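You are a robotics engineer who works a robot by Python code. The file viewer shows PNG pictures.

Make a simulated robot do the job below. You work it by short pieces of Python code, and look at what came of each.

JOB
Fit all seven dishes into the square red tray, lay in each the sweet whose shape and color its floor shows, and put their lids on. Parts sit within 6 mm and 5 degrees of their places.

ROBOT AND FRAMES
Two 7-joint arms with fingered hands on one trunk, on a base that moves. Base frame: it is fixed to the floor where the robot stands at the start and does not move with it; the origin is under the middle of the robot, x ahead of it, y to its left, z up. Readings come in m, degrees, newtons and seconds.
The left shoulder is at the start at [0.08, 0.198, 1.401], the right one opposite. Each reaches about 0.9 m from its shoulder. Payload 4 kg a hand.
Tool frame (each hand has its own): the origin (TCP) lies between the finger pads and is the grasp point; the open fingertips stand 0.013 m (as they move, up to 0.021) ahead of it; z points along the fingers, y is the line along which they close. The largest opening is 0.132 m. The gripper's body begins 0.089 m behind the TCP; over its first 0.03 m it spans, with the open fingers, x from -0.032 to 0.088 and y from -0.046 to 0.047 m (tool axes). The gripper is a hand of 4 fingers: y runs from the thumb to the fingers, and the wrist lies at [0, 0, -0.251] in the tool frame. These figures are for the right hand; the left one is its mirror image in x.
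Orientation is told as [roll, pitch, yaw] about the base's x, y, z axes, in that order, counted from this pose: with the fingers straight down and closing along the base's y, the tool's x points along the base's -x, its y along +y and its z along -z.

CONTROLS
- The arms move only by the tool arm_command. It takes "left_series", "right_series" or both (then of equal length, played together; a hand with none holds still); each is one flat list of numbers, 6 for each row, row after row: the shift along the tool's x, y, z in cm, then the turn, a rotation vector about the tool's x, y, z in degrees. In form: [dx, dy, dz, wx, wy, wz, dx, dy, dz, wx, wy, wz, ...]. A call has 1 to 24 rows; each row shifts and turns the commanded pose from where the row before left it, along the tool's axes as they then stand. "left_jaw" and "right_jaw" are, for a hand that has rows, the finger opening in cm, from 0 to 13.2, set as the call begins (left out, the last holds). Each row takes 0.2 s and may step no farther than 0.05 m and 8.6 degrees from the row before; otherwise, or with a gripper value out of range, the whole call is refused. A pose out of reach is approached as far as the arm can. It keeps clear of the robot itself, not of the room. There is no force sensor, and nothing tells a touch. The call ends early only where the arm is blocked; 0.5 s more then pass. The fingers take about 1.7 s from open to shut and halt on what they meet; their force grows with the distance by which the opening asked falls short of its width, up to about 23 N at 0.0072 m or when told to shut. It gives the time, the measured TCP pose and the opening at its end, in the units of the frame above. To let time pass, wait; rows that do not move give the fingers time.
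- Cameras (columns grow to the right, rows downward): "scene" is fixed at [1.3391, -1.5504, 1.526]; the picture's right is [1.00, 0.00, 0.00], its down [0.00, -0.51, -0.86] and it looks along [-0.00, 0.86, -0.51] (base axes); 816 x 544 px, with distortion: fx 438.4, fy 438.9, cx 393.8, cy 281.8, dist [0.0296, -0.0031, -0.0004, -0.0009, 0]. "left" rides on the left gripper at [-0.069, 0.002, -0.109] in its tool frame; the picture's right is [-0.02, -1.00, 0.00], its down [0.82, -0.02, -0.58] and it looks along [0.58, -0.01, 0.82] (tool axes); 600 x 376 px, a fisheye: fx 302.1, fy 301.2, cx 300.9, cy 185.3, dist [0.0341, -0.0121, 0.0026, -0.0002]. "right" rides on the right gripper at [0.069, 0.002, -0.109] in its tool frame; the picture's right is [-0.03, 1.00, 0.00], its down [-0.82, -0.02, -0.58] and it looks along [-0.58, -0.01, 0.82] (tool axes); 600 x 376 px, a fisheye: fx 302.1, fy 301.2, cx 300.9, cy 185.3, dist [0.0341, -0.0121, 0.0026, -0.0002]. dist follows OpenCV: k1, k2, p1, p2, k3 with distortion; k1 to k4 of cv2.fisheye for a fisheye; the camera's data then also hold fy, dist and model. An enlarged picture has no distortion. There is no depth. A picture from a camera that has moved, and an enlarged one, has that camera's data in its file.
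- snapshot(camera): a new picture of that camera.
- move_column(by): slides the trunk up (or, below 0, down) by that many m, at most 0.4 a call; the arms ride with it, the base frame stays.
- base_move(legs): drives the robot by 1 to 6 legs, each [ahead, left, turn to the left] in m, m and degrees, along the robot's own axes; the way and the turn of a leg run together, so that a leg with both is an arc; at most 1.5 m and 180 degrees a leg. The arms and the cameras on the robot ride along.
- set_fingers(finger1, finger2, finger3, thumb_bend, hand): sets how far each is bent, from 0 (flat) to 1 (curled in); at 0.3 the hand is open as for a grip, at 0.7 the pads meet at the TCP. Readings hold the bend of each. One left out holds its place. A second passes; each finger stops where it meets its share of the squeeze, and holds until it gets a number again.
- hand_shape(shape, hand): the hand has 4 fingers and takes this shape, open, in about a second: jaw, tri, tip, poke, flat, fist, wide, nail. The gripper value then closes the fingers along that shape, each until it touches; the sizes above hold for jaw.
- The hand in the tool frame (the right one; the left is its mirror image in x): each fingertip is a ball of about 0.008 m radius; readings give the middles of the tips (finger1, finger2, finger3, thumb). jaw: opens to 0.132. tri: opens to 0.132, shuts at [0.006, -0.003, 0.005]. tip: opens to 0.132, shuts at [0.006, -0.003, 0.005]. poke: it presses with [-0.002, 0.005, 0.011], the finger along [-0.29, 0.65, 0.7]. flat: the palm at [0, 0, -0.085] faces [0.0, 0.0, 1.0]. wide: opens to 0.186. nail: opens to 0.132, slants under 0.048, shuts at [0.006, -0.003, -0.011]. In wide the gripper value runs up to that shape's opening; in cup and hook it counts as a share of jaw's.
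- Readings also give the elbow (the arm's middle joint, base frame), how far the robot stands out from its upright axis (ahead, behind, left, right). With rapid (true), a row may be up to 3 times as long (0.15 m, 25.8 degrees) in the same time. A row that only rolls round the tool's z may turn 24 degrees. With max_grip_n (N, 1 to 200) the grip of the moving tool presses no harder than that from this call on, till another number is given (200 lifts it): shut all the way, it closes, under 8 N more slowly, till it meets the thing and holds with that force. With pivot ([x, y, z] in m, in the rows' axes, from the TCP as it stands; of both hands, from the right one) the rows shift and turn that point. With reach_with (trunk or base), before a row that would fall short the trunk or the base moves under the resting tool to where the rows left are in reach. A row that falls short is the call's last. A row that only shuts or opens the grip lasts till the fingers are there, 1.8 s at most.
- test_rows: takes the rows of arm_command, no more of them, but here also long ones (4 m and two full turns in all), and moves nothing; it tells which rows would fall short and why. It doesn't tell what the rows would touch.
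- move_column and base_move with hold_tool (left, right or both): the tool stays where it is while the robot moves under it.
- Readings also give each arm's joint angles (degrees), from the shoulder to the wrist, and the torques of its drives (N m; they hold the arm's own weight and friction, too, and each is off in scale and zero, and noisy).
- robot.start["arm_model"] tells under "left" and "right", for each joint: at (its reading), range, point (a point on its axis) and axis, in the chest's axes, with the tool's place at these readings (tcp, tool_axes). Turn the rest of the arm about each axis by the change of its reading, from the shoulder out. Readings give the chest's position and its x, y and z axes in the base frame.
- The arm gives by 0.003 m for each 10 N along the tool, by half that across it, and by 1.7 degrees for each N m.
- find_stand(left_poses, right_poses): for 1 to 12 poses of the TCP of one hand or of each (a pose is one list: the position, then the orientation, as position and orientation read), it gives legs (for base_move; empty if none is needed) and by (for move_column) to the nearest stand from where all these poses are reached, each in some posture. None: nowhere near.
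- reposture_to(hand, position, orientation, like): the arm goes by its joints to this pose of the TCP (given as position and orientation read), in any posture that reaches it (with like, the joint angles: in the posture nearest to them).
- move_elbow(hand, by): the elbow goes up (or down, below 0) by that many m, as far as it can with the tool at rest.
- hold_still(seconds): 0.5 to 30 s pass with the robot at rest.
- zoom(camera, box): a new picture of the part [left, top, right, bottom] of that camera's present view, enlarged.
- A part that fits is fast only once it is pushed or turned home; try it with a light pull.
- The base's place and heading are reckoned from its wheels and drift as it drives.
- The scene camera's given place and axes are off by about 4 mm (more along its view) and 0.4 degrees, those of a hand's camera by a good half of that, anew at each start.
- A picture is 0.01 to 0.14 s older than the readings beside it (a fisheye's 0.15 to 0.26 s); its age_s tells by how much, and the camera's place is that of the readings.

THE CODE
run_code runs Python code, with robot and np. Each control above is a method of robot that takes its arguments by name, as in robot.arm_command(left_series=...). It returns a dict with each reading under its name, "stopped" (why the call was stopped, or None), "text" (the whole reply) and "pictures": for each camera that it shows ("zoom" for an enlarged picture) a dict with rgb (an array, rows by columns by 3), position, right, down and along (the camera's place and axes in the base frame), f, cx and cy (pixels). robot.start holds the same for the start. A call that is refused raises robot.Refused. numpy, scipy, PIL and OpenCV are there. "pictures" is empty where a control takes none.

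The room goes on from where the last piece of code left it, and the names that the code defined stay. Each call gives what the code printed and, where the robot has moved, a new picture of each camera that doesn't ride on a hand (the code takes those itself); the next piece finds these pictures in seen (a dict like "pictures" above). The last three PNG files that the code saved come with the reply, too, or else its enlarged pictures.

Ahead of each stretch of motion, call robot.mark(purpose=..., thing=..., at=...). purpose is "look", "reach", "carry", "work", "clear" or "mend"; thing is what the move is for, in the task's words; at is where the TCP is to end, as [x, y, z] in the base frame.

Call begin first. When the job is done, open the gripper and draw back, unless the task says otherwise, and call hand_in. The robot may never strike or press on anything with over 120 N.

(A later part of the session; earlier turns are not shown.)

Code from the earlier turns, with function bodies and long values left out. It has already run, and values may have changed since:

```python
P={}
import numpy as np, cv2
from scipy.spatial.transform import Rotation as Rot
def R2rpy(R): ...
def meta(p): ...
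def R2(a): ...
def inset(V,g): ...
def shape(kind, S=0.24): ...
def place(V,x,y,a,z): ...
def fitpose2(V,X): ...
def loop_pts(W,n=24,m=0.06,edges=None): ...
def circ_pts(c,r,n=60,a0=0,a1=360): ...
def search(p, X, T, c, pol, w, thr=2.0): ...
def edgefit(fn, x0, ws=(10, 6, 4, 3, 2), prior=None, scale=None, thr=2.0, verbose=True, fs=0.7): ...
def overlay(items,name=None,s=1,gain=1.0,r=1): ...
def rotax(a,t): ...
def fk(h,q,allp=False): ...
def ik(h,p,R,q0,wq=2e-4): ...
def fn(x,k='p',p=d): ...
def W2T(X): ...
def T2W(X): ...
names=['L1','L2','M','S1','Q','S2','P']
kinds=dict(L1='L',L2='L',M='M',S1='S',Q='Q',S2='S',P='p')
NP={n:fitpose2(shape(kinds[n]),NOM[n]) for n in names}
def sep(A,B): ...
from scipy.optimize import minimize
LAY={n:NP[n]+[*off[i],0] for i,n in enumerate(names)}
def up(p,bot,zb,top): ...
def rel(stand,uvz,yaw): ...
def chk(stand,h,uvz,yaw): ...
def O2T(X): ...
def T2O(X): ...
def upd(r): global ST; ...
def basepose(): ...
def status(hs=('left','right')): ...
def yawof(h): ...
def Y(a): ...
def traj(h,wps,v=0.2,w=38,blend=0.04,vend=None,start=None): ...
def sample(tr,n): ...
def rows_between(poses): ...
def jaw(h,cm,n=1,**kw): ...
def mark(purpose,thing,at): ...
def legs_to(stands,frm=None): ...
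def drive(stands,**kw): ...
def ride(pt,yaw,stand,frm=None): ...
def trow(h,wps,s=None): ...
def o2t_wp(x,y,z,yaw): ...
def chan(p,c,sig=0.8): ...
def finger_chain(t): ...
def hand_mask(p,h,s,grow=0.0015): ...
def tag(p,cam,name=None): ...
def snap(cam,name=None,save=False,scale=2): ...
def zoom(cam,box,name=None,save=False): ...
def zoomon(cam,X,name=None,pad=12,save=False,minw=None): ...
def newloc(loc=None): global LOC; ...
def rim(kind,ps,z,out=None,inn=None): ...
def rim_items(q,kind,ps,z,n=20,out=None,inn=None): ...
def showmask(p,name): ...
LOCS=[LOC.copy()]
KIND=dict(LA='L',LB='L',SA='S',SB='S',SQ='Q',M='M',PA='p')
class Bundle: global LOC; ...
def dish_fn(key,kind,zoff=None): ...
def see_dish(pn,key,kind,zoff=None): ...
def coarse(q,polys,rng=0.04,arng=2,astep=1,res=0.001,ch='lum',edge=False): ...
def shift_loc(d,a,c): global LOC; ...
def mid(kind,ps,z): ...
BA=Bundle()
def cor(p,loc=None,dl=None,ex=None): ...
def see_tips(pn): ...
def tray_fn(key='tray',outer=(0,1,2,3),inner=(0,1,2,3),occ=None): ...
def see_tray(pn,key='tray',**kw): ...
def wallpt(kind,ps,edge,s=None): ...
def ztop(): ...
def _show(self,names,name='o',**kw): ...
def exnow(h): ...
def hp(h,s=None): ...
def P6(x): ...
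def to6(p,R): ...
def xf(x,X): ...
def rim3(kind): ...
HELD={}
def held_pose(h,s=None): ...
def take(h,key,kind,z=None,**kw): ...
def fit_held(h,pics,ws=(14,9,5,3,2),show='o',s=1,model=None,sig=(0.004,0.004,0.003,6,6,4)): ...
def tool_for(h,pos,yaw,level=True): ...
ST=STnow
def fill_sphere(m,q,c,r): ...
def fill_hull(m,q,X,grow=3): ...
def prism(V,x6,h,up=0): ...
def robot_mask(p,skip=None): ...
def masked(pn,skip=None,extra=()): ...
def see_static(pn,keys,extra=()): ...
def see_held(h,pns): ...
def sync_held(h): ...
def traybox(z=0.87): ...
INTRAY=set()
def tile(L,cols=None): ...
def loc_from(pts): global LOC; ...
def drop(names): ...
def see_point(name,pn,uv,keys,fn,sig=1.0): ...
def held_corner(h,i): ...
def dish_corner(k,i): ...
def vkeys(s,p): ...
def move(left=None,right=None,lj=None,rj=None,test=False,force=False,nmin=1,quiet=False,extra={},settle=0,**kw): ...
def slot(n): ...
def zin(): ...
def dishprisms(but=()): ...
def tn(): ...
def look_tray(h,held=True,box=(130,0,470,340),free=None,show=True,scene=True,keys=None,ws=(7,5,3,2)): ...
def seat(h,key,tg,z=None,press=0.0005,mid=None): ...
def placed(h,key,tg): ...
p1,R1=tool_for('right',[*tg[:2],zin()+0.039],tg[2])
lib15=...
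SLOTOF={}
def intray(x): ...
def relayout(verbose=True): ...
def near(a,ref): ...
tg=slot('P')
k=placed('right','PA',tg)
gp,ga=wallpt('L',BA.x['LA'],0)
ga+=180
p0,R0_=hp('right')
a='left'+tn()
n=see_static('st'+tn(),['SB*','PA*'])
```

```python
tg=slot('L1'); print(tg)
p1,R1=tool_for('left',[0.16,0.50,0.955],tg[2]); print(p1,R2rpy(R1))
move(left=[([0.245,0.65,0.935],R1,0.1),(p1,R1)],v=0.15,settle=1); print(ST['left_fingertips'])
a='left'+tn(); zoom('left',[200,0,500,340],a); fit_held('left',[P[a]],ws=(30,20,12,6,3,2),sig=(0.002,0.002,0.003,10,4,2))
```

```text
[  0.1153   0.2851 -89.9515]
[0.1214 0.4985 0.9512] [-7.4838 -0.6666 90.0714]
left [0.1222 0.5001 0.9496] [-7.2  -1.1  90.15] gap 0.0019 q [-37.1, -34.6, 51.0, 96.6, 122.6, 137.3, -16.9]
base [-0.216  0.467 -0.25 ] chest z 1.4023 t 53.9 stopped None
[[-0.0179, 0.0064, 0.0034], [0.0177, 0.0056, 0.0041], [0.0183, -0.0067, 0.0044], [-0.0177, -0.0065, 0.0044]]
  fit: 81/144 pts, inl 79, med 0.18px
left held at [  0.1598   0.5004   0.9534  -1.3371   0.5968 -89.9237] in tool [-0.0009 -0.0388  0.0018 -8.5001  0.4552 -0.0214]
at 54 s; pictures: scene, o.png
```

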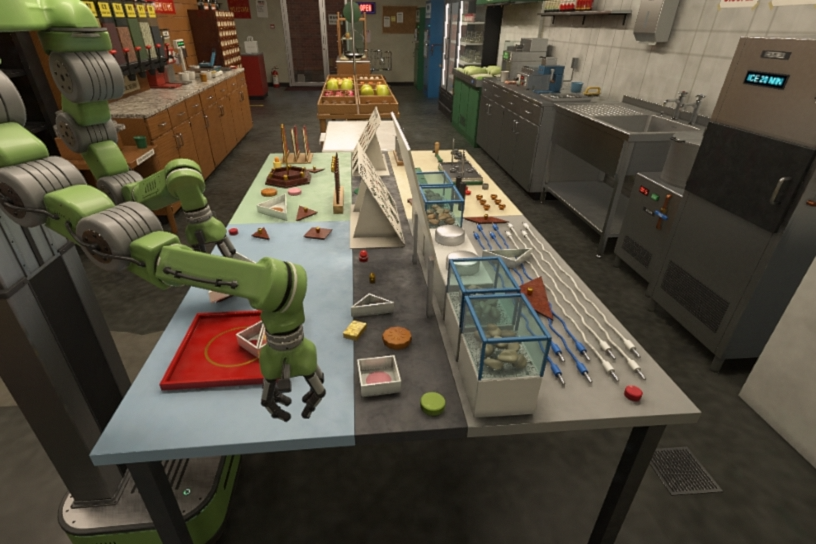

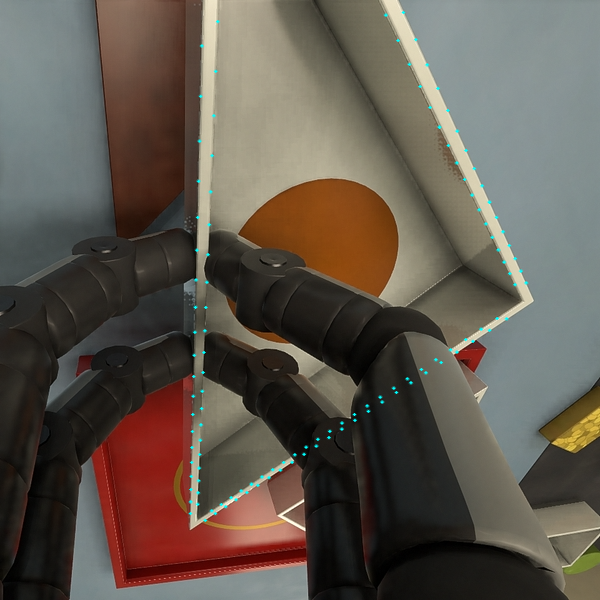

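```python
tg=slot('L1')
p1,R1=tool_for('left',[*tg[:2],zin()+0.040],tg[2]); print(p1,R2rpy(R1))
w=[(p1+[0.003,0.03,0.012],R1),(p1,R1,0.1)]
if move(left=w,test=True,v=0.15):
    move(left=w,v=0.15,settle=2)
    n=look_tray('left',box=(150,0,520,350),ws=(10,6,4,2)); print(tg); relayout()
```

```text
[0.0766 0.2841 0.9279] [-8.5002 -0.4534 90.0947]
10 rows: in reach
left [0.0778 0.284  0.9274] [-8.6  -0.3  89.95] gap 0.0018 q [-65.6, -2.0, 36.1, 74.1, 123.4, 132.0, 14.6]
base [-0.216  0.467 -0.25 ] chest z 1.4027 t 56.4 stopped None
  left56.4:tray: 21/168 inl 12 med 0.95;  left56.4:ring: 24/140 inl 24 med 0.25;  left56.4:PA*: 42/160 inl 42 med 0.12;  left56.4:SB*: 55/120 inl 55 med 0.13;  s56.4:tray: 30/144 inl 30 med 0.11;  s56.4:ring: 53/140 inl 52 med 0.34;  s56.4:PA*: 0/160 inl 0 med -1.00;  s56.4:SB*: 40/120 inl 40 med 0.13;  left56.4:heldleft: 84/144 inl 75 med 0.39;  s56.4:heldleft: 91/144 inl 91 med 0.17;
left held at [  0.1154   0.2833   0.9315  -0.344   -0.0114 -90.0928] in tool [-0.0007 -0.0389  0.0022 -8.8915  0.3441 -0.0925]
[  0.1153   0.2851 -89.9515]
offsets {'L1': [-1.7, -0.3], 'L2': [-1.5, 1.5], 'M': [1.3, -1.3], 'S1': [-1.6, -1.5], 'Q': [-0.8, -1.2], 'S2': [-0.8, 0.4], 'P': [1.2, 0.2]}
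gaps [('L1|wallu-', 2.0), ('L1|L2', 2.8), ('L1|S1', 2.4), ('L1|Q', 2.7), ('L1|S2', 2.3), ('L2|wallu-', 3.1), ('L2|wallv+', 2.2), ('L2|Q', 2.8), ('L2|S2', 2.3), ('M|wallu+', 2.3), ('M|wallv-', 2.3), ('M|Q', 3.0), ('M|P', 2.3), ('S1|wallu-', 3.1), ('S1|wallv-', 2.1), ('S1|Q', 2.2), ('Q|wallv-', 2.8), ('Q|S2', 2.3), ('S2|P', 3.3), ('P|wallu+', 2.3)]
at 56 s; pictures: scene, o.png
```

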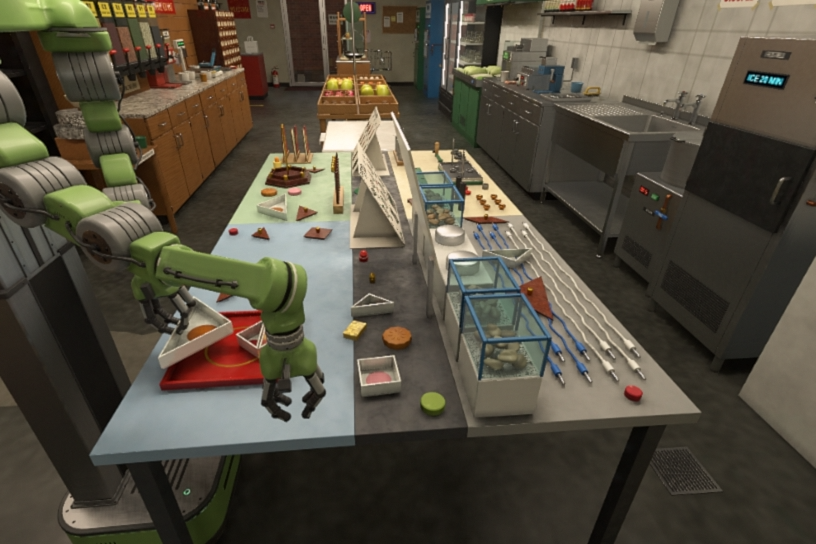

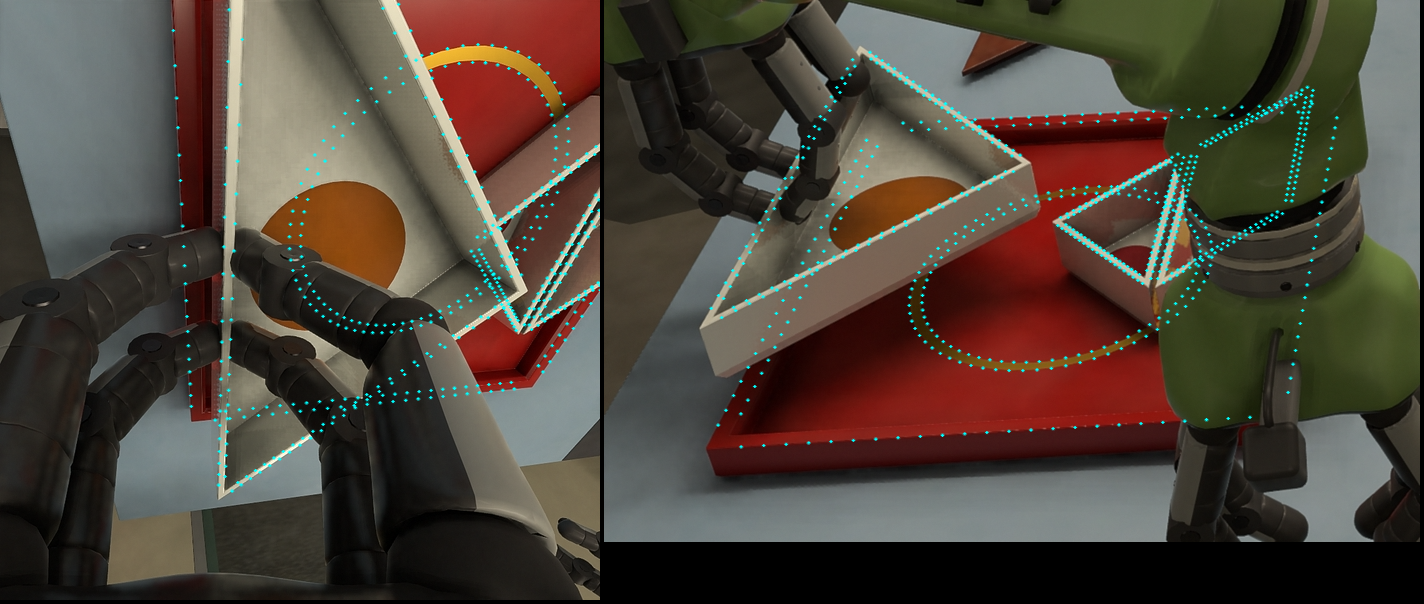

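```python
def finish(h,key,sl,tg,box,op=1.0,thing='dish'):
    seat(h,key,tg)
    zoom(h,box,'chk'); x=fit_held(h,[P['chk']],show=None,ws=(6,4,2)); e=x[:3]-[*tg[:2],zin()]; print('error',e.round(4),x[3:5].round(1),round(near(x[5],tg[2])-tg[2],2))
    if abs(e[2])>0.003 or np.abs(x[3:5]).max()>2.5: raise RuntimeError('not seated')
    mark('clear',thing,hp(h)[0]+[0,0,0.04])
    jaw(h,op); k=placed(h,key,np.r_[x[:2],x[5]]); SLOTOF[k]=sl
tg=slot('L1'); finish('left','LA','L1',tg,[150,0,520,350],1.1,'large triangular dish')
Nc=np.array([-0.10,0.60,0.])
gp,ga=wallpt('L',BA.x['LB'],0); print(gp,ga)
w=ride([*gp,0.925],ga,Nc); print(w)
p0,R0_=hp('left')
wl=[(p0+[0,0,0.032],R0_,0.1),([0.14,0.42,0.94],92),([0.2,0.7,0.94],95),([0.17,0.9,0.935],ga),w]
move(left=wl,test=True)
```

```text
left [0.0768 0.2857 0.8891] [-8.9  -0.3  89.88] gap 0.0018 q [-65.7, -0.4, 29.7, 73.4, 129.1, 122.7, 21.4]
base [-0.216  0.467 -0.224] chest z 1.4027 t 57.8 stopped None
  fit: 83/144 pts, inl 74, med 0.22px
left held at [  0.1144   0.2859   0.8923  -0.1099  -0.2495 -90.1295] in tool [-0.0008 -0.0388  0.0024 -8.9824  0.558  -0.0917]
error [-0.001   0.001   0.0004] [-0.1 -0.2] -0.18
left gap 0.0106 bend [0.67, 0.67, 0.67, 0.66] None
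[0.2013 1.1784] 97.41521188836029
(array([0.088, 1.044, 0.925]), np.float64(97.19079169288831))
24 rows: in reach
at 59 s; pictures: scene, 208_zoom.png
```

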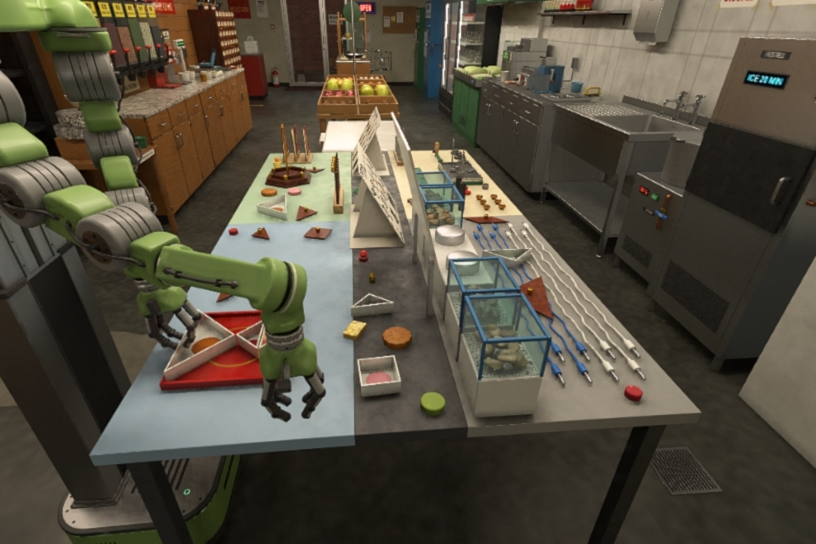

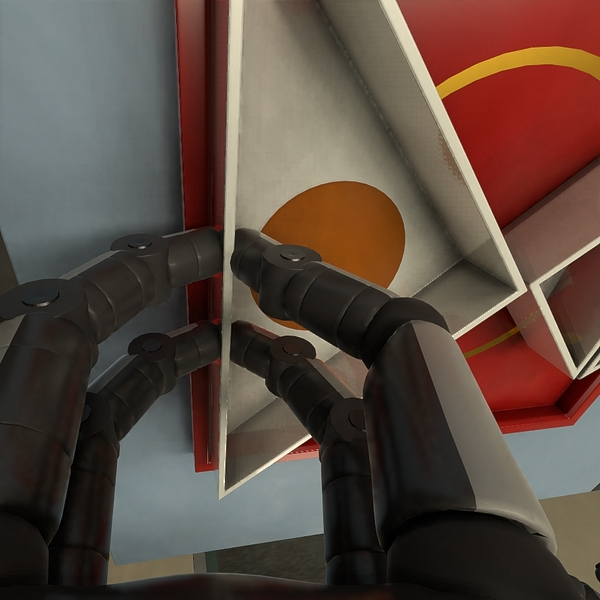

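```python
wl=[(p0+[0,0,0.032],R0_,0.1),([0.14,0.42,0.94],92),([0.2,0.68,0.94],95),([0.16,0.9,0.935],ga),w]
mark('reach','second large triangular dish and square dish',[*gp,0.925])
move(left=wl,lj=1.4,v=0.22)
drive([Nc]); newloc(); upd(robot.hold_still(seconds=0.5))
t=tn(); zoom('left',[120,0,420,340],'left'+t); zoom('right',[130,0,430,300],'right'+t)
for h,k in (('left','LB'),('right','SQ')): print(k,coarse(cor(P[h+t]),[mid(KIND[k],BA.x[k],ztop())],rng=0.02))
d_,a_,c_,sc=coarse(cor(P['right'+t]),[mid('Q',BA.x['SQ'],ztop())],rng=0.02); shift_loc(d_,0,c_)
n1=see_static('right'+t,['SQ']); kl=('loc',len(LOCS)-1); BA.run(n1,ws=(8,5,3),free=[kl])
n2=see_static('left'+t,['LB']); BA.run(n2,ws=(20,12,8,5,3),free=[kl]); BA.run(n1+n2,ws=(3,2)); BA.p(kl,'LB','SQ'); status(); BA.show(n1+n2)
```

```text
left [0.0851 1.045  0.9241] [ 0.    0.4  97.58] gap 0.0144 q [59.8, -4.5, 51.9, 53.9, 135.5, 126.7, -97.2]
base [-0.216  0.467 -0.224] chest z 1.4067 t 64.7 stopped None
legs [[0.1153, 0.1334, 0.22]]
left [0.1997 1.1819 0.9229] [ 0.    0.3  97.88] gap 0.0144 q [59.7, -4.6, 51.9, 53.9, 135.4, 126.7, -97.2]
right [0.488  0.1483 0.9305] [-0.2   0.2  94.98] gap 0.0178 q [27.3, 36.0, 21.4, 34.5, 143.7, 111.6, -68.2]
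base [-0.104  0.602  0.376] chest z 1.4069 t 66.8 stopped None
LB (array([0.001, 0.003]), np.float64(0.0), array([0.1631, 1.1734]), np.float32(14.572704))
SQ (array([0.001, 0.003]), np.float64(0.0), array([0.525 , 0.1423]), np.float32(17.807924))
  right67.4:SQ: 123/160 inl 113 med 0.32;
  left67.4:LB: 72/120 inl 33 med 1.07;
  right67.4:SQ: 123/160 inl 112 med 0.35;  left67.4:LB: 73/120 inl 62 med 0.36;
('loc', 3) [ 0.8145 -1.0263  5.3831] +- [0.0011 0.0009 0.0787]
LB [ 0.1634  1.1738 97.3816] +- [0.0008 0.001  0.0904]
SQ [0.5251 0.1423 4.837 ] +- [0.0005 0.0005 0.1213]
left [0.1975 1.1782 0.9234] [ 0.05  0.34 97.82] gap 0.0144 q [59.6, -4.6, 51.9, 53.9, 135.5, 126.7, -97.1]
right [0.4864 0.1451 0.9305] [-0.14  0.23 94.95] gap 0.0178 q [27.3, 36.1, 21.2, 34.3, 143.7, 111.4, -68.1]
base [-0.105  0.6    0.317] chest z 1.4057 t 67.4 stopped None
at 67 s; pictures: scene, o.png
```

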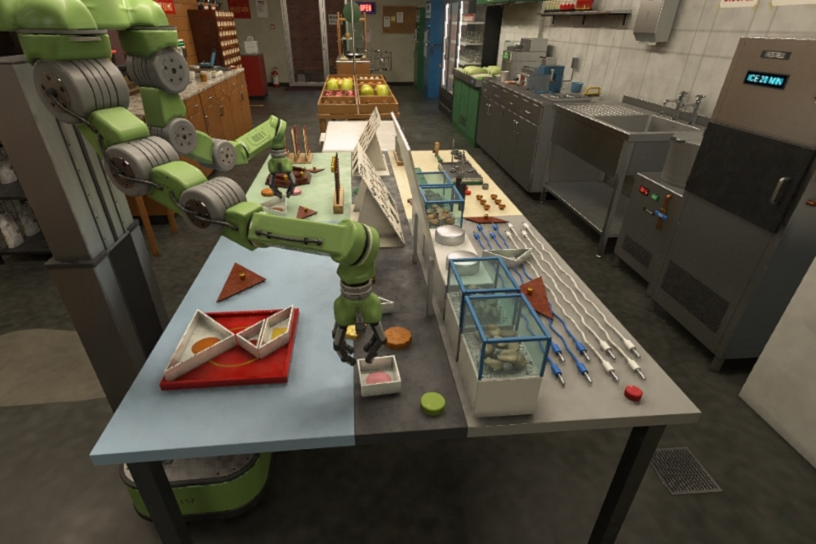

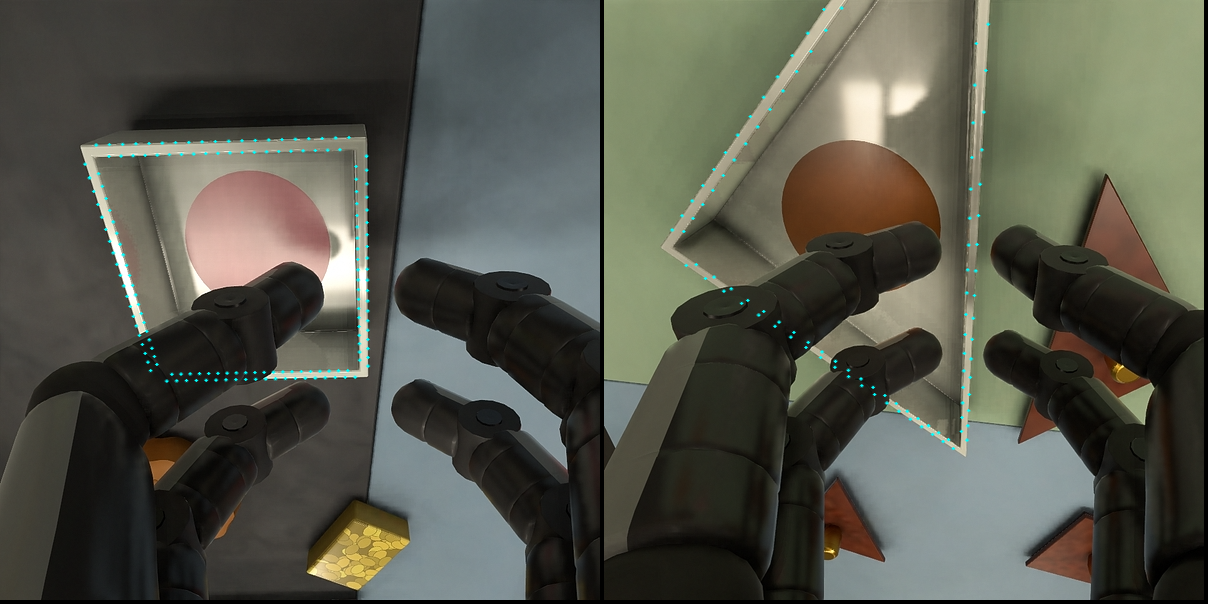

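```python
def check_tray(show='o2'):
    a='st'+tn(); zoomon('scene',np.vstack([traybox(0.85),traybox(0.9)]),a)
    ks=sorted(INTRAY)
    # dishes may have been nudged: forget older views of them
    drop([n for n in BA.obs if n.split(':')[1] in ks and not n.startswith('keep')])
    for k in ks: BA.pr[k]=(BA.x[k].copy(),np.array([0.002,0.002,1.5]))
    n=see_static(a,ks)+see_static(a,['tray','ring'],extra=dishprisms()); BA.run(n,ws=(5,3,2),free=ks); relayout()
    print({k:round(near(intray(BA.x[k])[2]*(4 if KIND[k]=='Q' else 2),NP[SLOTOF[k]][2]*(4 if KIND[k]=='Q' else 2))/(4 if KIND[k]=='Q' else 2)-NP[SLOTOF[k]][2],2) for k in ks})
    if show: BA.show(n,show,s=2)
check_tray()
gl,al=wallpt('L',BA.x['LB'],0); gr,ar=wallpt('Q',BA.x['SQ'],3); ar=near(ar+180,90); print(gl,al,gr,ar)
mark('reach','second large triangular dish and square dish',[*gr,ztop()-0.003])
move(left=[([*gl,ztop()+0.02],al),([*gl,ztop()-0.004],al)],right=[([*gr,ztop()+0.02],ar),([*gr,ztop()-0.003],ar)],v=0.07)
r=upd(robot.arm_command(left_series=[0.]*6,right_series=[0.]*6,left_jaw=0,right_jaw=0)); take('left','LB','L'); take('right','SQ','Q')
HELD['left']['rel']=(np.array([0,0.0388,0.002]),Rot.from_euler('x',8.3,degrees=True).as_matrix()@HELD['left']['rel'][1])
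mark('carry','square dish and second large triangular dish',[0.17,0.19,0.89])
pl,Rl=tool_for('left',[0.19,1.0,0.95],120)
wl=[([*gl,ztop()+0.04],al,0.08),(pl,Rl)]; wr=[([*gr,ztop()+0.04],ar,0.08),([0.36,0.15,0.94],115)]
move(left=wl,right=wr,v=0.15,settle=1)
zoom('left',[90,0,400,340],'left'+tn()); fit_held('left',[P['left'+tn()]],ws=(30,20,12,6,3,2),sig=(0.002,0.002,0.003,10,4,2),show='o1')
zoom('right',[100,0,400,300],'right'+tn()); fit_held('right',[P['right'+tn()]],ws=(30,20,12,6,3,2),sig=(0.002,0.002,0.004,10,4,2),show='o3');
```

```text
st67.4:LA*: 119/120 inl 117 med 0.15;  st67.4:PA*: 160/160 inl 160 med 0.14;  st67.4:SB*: 120/120 inl 120 med 0.17;  st67.4:tray: 88/144 inl 85 med 0.19;  st67.4:ring: 49/140 inl 48 med 0.41;
offsets {'L1': [-1.6, -0.2], 'L2': [-1.4, 1.5], 'M': [1.4, -1.4], 'S1': [-1.5, -1.6], 'Q': [-0.8, -1.2], 'S2': [-0.8, 0.3], 'P': [1.4, 0.1]}
gaps [('L1|wallu-', 2.0), ('L1|L2', 2.7), ('L1|S1', 2.3), ('L1|Q', 2.7), ('L1|S2', 2.1), ('L2|wallu-', 3.2), ('L2|wallv+', 2.2), ('L2|Q', 2.9), ('L2|S2', 2.3), ('M|wallu+', 2.3), ('M|wallv-', 2.3), ('M|Q', 3.1), ('M|P', 2.2), ('S1|wallu-', 3.2), ('S1|wallv-', 2.1), ('S1|Q', 2.2), ('Q|wallv-', 2.8), ('Q|S2', 2.3), ('S2|P', 3.4), ('P|wallu+', 2.2)]
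{'LA*': np.float64(0.07), 'PA*': np.float64(0.18), 'SB*': np.float64(0.5)}
[0.2012 1.1787] 97.38159265666808 [0.4847 0.1389] 94.83696350373532
left [0.2021 1.1784 0.8807] [ 0.   -0.2  97.32] gap 0.0144 q [59.1, -1.9, 44.3, 53.1, 140.7, 117.4, -91.6]
right [0.4847 0.1398 0.8817] [-0.2   0.2  94.92] gap 0.0178 q [27.9, 42.5, 10.5, 29.6, 149.7, 98.8, -62.7]
base [-0.105  0.6    0.317] chest z 1.4057 t 69.0 stopped None
left [0.224  1.0197 0.9468] [  8.4    0.1  119.62] gap 0.0008 q [40.6, -25.2, 65.4, 65.3, 116.3, 150.2, -73.8]
right [0.3592 0.1501 0.941 ] [  0.2   -0.5  114.82] gap 0.0006 q [34.2, 0.0, 50.2, 53.2, 132.7, 130.6, -106.0]
base [-0.105  0.6    0.317] chest z 1.4059 t 74.5 stopped None
  fit: 80/144 pts, inl 78, med 0.18px
left held at [  0.1895   1.0003   0.952   -0.9124  -0.7251 119.4232] in tool [   0.0004    0.0391    0.0004   -9.3542    0.8082 -179.8673]
  fit: 89/192 pts, inl 77, med 0.19px
right held at [ 0.3957  0.1653  0.9431  1.5676  3.5121 24.358 ] in tool [  0.0012  -0.0401  -0.0017   1.0721  -3.2538 -89.4966]
at 75 s; pictures: scene, o2.png, o1.png, o3.png
```

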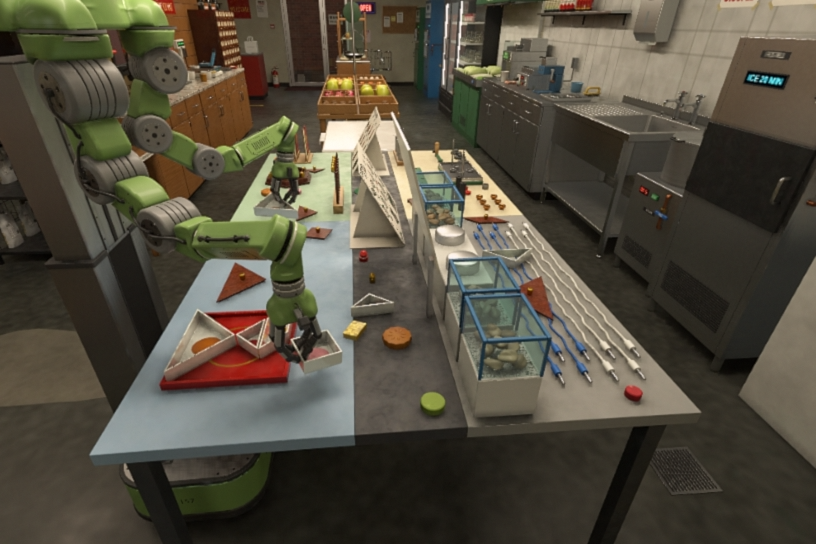

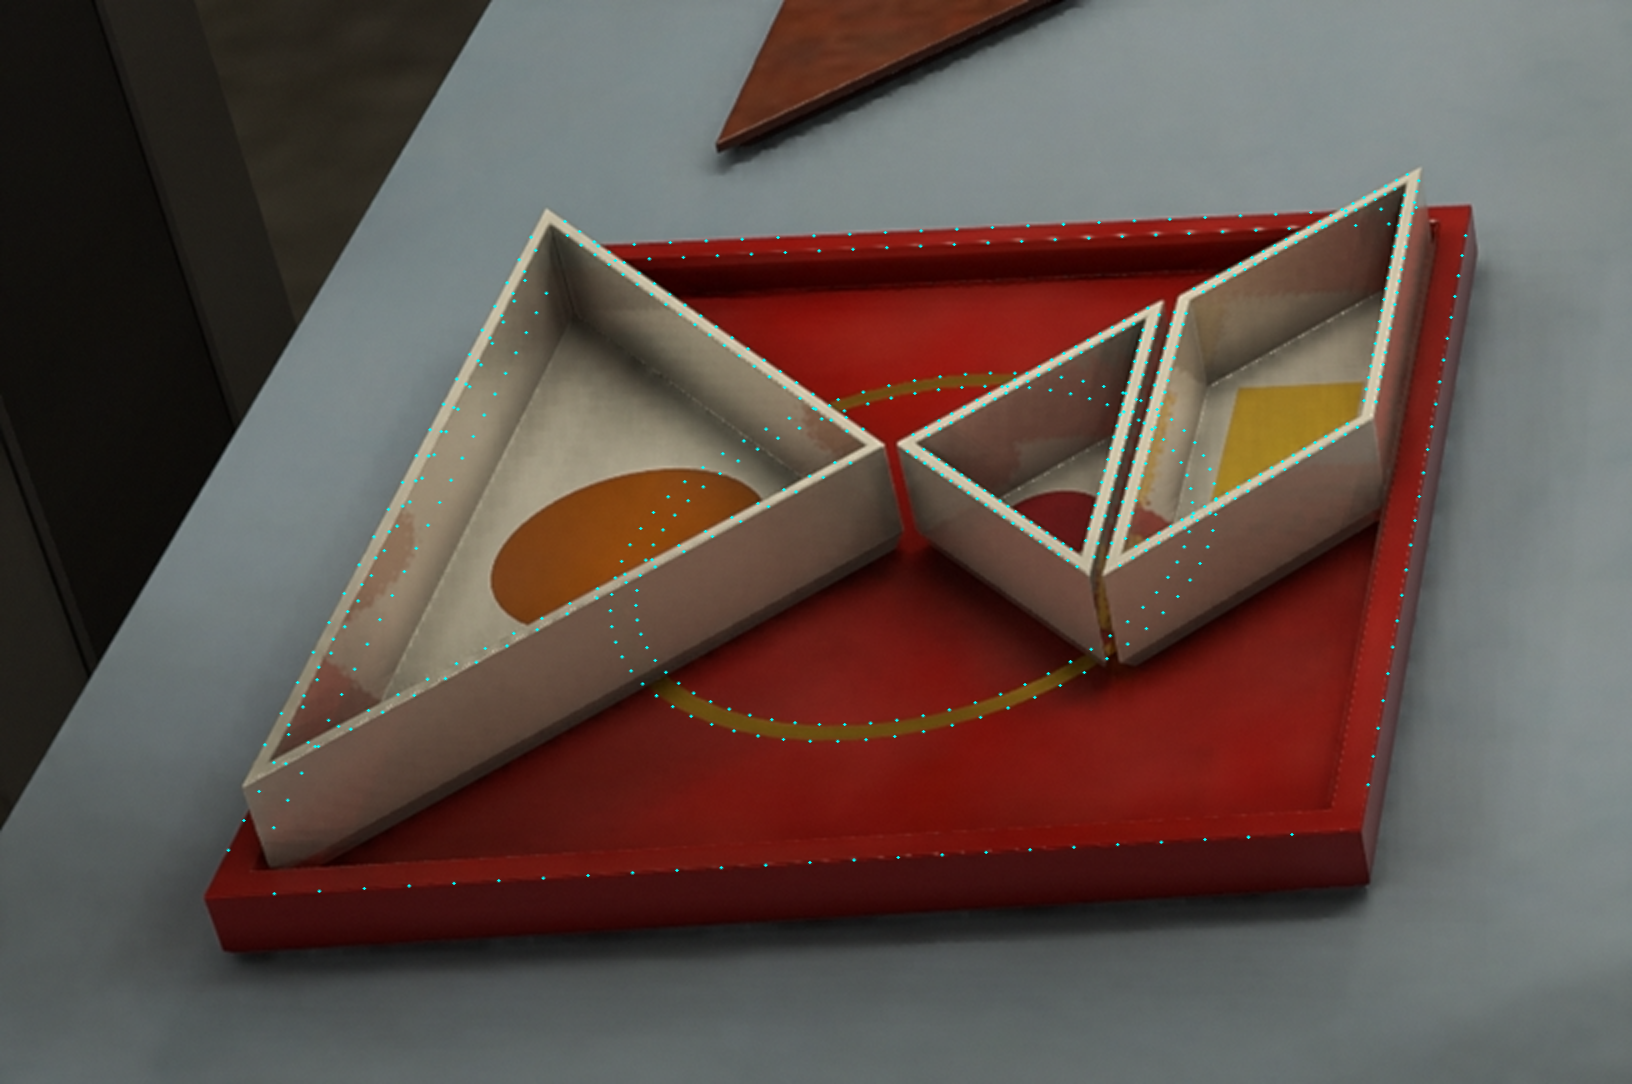

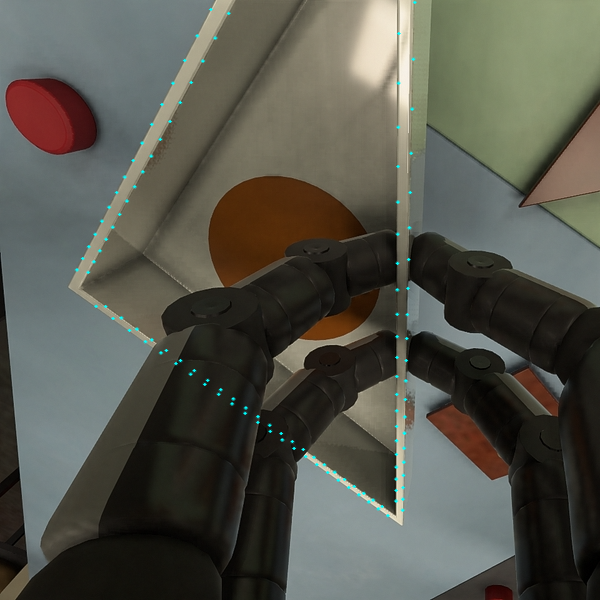

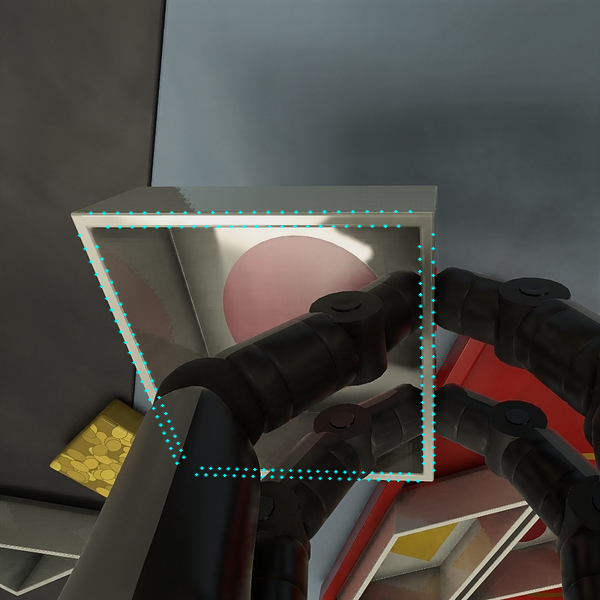

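```python
tg=slot('Q'); print(tg)
p1,R1=tool_for('right',[*tg[:2],zin()+0.040],tg[2]); print(p1,R2rpy(R1))
w=[(p1+[0.03,-0.01,0.008],R1),(p1,R1,0.1)]
if move(right=w,test=True,v=0.15):
    mark('carry','square dish',p1-[0,0,0.04])
    move(right=w,v=0.15,settle=2)
    n=look_tray('right',box=(100,0,480,350),ws=(10,6,4,2)); print(tg); relayout()
```

```text
[ 0.1963  0.2241 45.0485]
[0.1675 0.1964 0.9282] [ -3.2442   1.1007 135.5513]
9 rows: in reach
right [0.17   0.1966 0.9282] [ -3.3    1.4  135.72] gap 0.0007 q [51.1, -45.4, 64.8, 84.1, 137.7, 128.4, -141.6]
base [-0.105  0.6    0.317] chest z 1.4057 t 77.4 stopped None
  right77.4:tray: 11/168 inl 11 med 0.15;  right77.4:ring: 0/140 inl 0 med -1.00;  right77.4:LA*: 29/120 inl 29 med 0.12;  right77.4:PA*: 45/160 inl 45 med 0.36;  right77.4:SB*: 29/120 inl 27 med 0.23;  s77.4:tray: 75/144 inl 67 med 0.18;  s77.4:ring: 28/140 inl 28 med 0.43;  s77.4:LA*: 28/120 inl 27 med 0.23;  s77.4:PA*: 160/160 inl 160 med 0.15;  s77.4:SB*: 61/120 inl 61 med 0.17;  right77.4:heldright: 96/192 inl 78 med 0.29;  s77.4:heldright: 110/192 inl 110 med 0.22;
right held at [ 0.1976  0.2246  0.9309 -0.2705  0.0416 45.253 ] in tool [  0.0012  -0.0401  -0.0011   1.0915  -3.4203 -89.4674]
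[ 0.1963  0.2241 45.0485]
offsets {'L1': [-1.5, -0.2], 'L2': [-1.5, 1.5], 'M': [1.4, -1.4], 'S1': [-1.5, -1.6], 'Q': [-0.7, -1.2], 'S2': [-0.8, 0.3], 'P': [1.4, -0.0]}
gaps [('L1|wallu-', 2.0), ('L1|L2', 2.6), ('L1|S1', 2.3), ('L1|Q', 2.6), ('L1|S2', 2.0), ('L2|wallu-', 3.2), ('L2|wallv+', 2.1), ('L2|Q', 2.8), ('L2|S2', 2.3), ('M|wallu+', 2.2), ('M|wallv-', 2.2), ('M|Q', 3.1), ('M|P', 2.1), ('S1|wallu-', 3.1), ('S1|wallv-', 2.1), ('S1|Q', 2.2), ('Q|wallv-', 2.7), ('Q|S2', 2.2), ('S2|P', 3.4), ('P|wallu+', 2.2)]
at 77 s; pictures: scene, o.png
```

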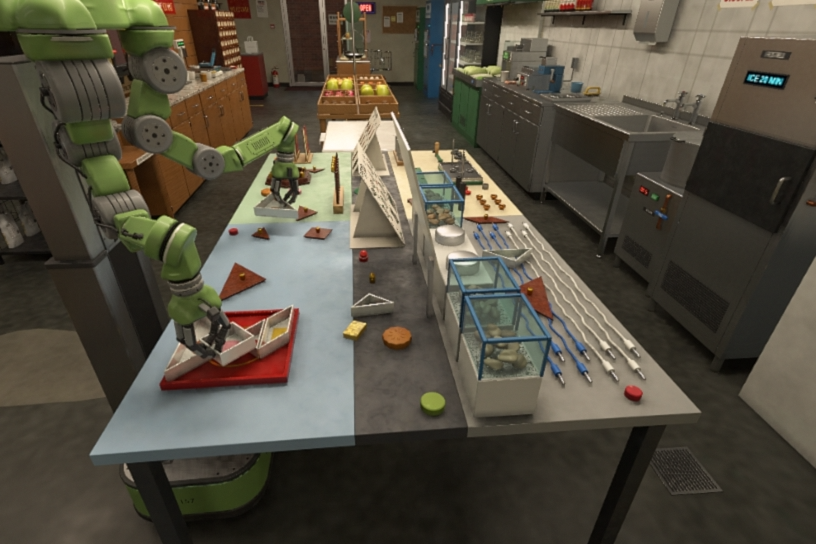

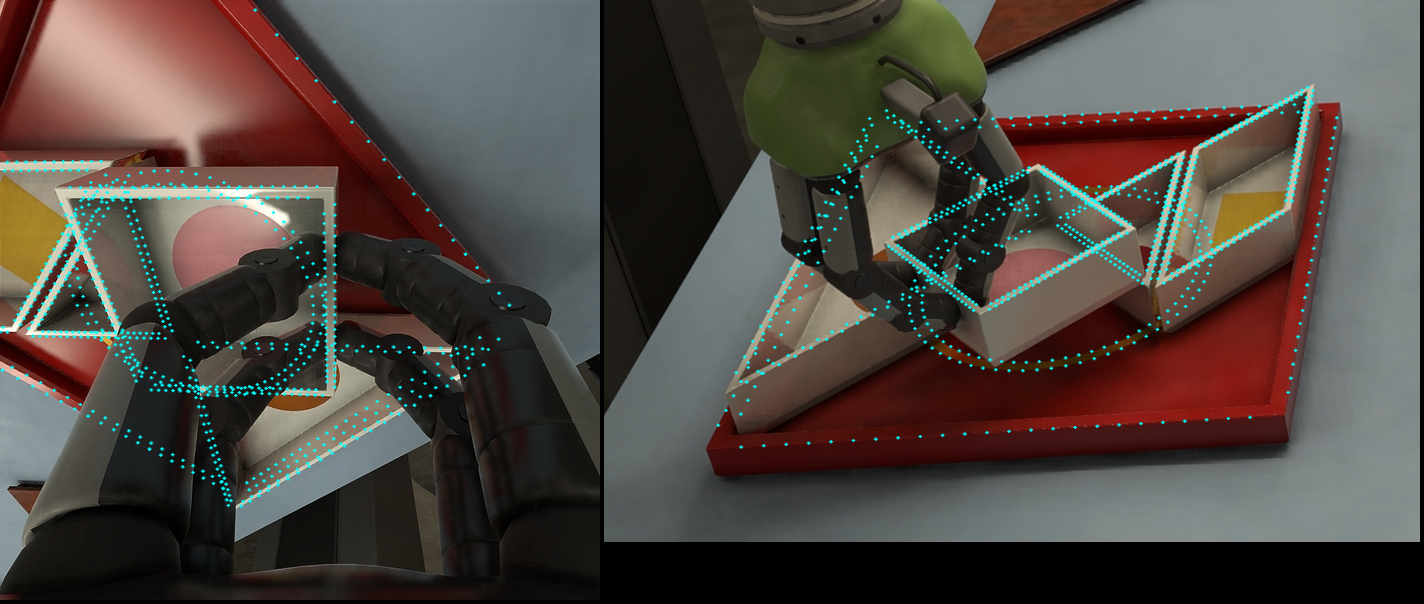

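```python
tg=slot('Q'); finish('right','SQ','Q',tg,[100,0,480,350],1.0,'square dish')
gp,ga=wallpt('S',BA.x['SA'],0); print(gp,ga); gp=gp+R2(ga)@[0,-0.001]
p0,R0_=hp('right')
w=[(p0+[0,0,0.034],R0_,0.1),([0.33,0.27,0.945],75),([gp[0]-0.015,gp[1]-0.01,0.935],ga),([*gp,ztop()+0.03],ga,0.1)]
if move(right=w,test=True):
    mark('reach','second small triangular dish',[*gp,ztop()])
    move(right=w,settle=2,w=41)
    a='right'+tn(); zoom('right',[130,0,450,300],a); n=see_static(a,['SA']); BA.run(n,ws=(10,6,3,2)); BA.show(n); print(wallpt('S',BA.x['SA'],0),hp('right')[0])
    check_tray()
```

```text
right [0.167  0.1973 0.889 ] [ -3.4    1.1  135.18] gap 0.0007 q [51.5, -42.1, 58.3, 82.3, 142.3, 120.9, -137.3]
base [-0.105  0.601  0.28 ] chest z 1.4057 t 78.8 stopped None
  fit: 99/192 pts, inl 96, med 0.28px
right held at [ 0.1955  0.224   0.8922 -0.1731 -0.3595 44.8072] in tool [  0.0012  -0.0401  -0.0015   0.8719  -3.1417 -89.5167]
error [-0.0008 -0.0001 -0.0001] [-0.2 -0.4] -0.24
right gap 0.0098 bend [0.67, 0.68, 0.68, 0.67] None
[0.5232 0.3955] 7.278903465278072
22 rows: in reach
STOPPED stopped in row 4 (right hand): the arm was blocked (arm near the robot's body); the commanded pose is now the measured one
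left [0.224  1.0209 0.9467] [  8.4    0.1  119.58] gap 0.0008 q [40.5, -25.2, 66.0, 64.9, 115.9, 150.7, -74.1]
right [0.1709 0.1982 0.9159] [ -3.3    1.1  133.18] gap 0.0105 q [50.4, -43.8, 61.9, 84.8, 138.2, 127.4, -137.9]
base [-0.105  0.601  0.28 ] chest z 1.4038 t 81.4 stopped stopped in row 4 (right hand): the arm was blocked (arm near the robot's body); the commanded pose is now the measured one
Traceback (most recent call last):
  File "code50", line 8, in <module>
    move(right=w,settle=2,w=41)
    ~~~~^^^^^^^^^^^^^^^^^^^^^^^
RuntimeError: stopped
at 81 s; pictures: scene, 238_zoom.png
```

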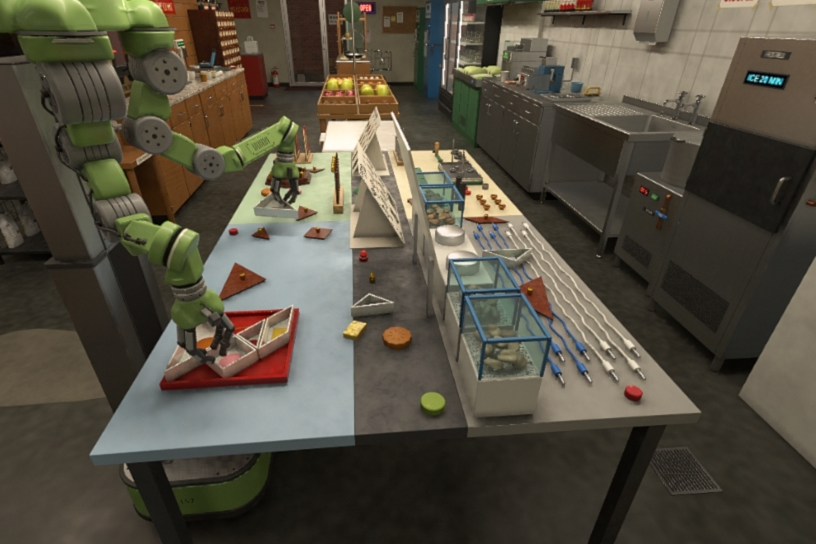

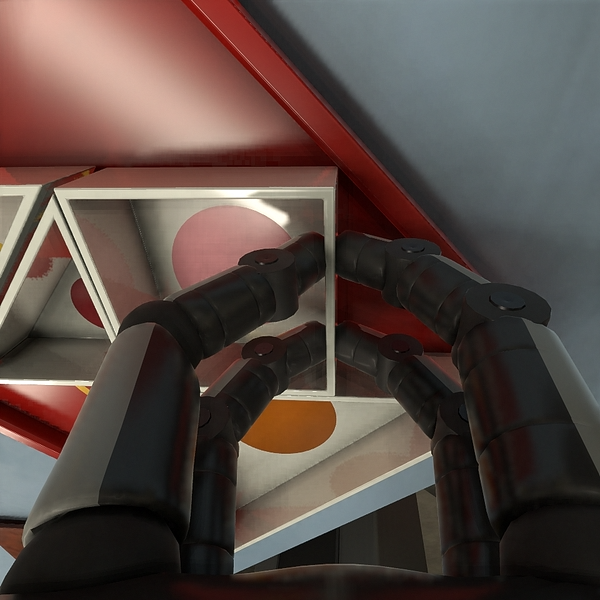

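```python
w=[([0.24,0.16,0.93],118),([0.36,0.25,0.94],70),([gp[0]-0.015,gp[1]-0.01,0.935],ga),([*gp,ztop()+0.03],ga,0.1)]
if move(right=w,test=True):
    mark('reach','second small triangular dish',[*gp,ztop()])
    move(right=w,settle=2,w=41)
    a='right'+tn(); zoom('right',[130,0,450,300],a); n=see_static(a,['SA']); BA.run(n,ws=(10,6,3,2)); BA.show(n); print(wallpt('S',BA.x['SA'],0),hp('right')[0])
    check_tray()
```

```text
20 rows: in reach
right [0.5223 0.3963 0.9173] [ 0.1  -0.2   7.48] gap 0.0105 q [1.3, 32.3, 12.4, 52.2, 139.8, 119.1, 41.4]
base [-0.105  0.601  0.28 ] chest z 1.4037 t 86.3 stopped None
  right86.3:SA: 79/120 inl 77 med 0.27;
(array([0.5232, 0.3955]), np.float64(7.260355410172642)) [0.5235 0.3951 0.9158]
  st86.3:LA*: 114/120 inl 107 med 0.22;  st86.3:PA*: 160/160 inl 160 med 0.22;  st86.3:SB*: 120/120 inl 120 med 0.20;  st86.3:SQ*: 160/160 inl 160 med 0.14;  st86.3:tray: 80/144 inl 76 med 0.17;  st86.3:ring: 12/140 inl 11 med 0.77;
offsets {'L1': [-1.6, -0.2], 'L2': [-1.5, 1.5], 'M': [1.4, -1.4], 'S1': [-1.8, -1.6], 'Q': [-0.9, -1.3], 'S2': [-0.8, 0.3], 'P': [1.4, 0.2]}
gaps [('L1|wallu-', 2.0), ('L1|L2', 2.7), ('L1|S1', 2.3), ('L1|Q', 2.5), ('L1|S2', 2.1), ('L2|wallu-', 3.1), ('L2|wallv+', 2.1), ('L2|Q', 2.8), ('L2|S2', 2.2), ('M|wallu+', 2.3), ('M|wallv-', 2.3), ('M|Q', 2.8), ('M|P', 2.2), ('S1|wallu-', 2.8), ('S1|wallv-', 2.0), ('S1|Q', 2.1), ('Q|wallv-', 2.6), ('Q|S2', 2.2), ('S2|P', 3.3), ('P|wallu+', 2.1)]
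{'LA*': np.float64(0.01), 'PA*': np.float64(0.15), 'SB*': np.float64(0.49), 'SQ*': np.float64(-0.27)}
at 86 s; pictures: scene, o.png, o2.png
```

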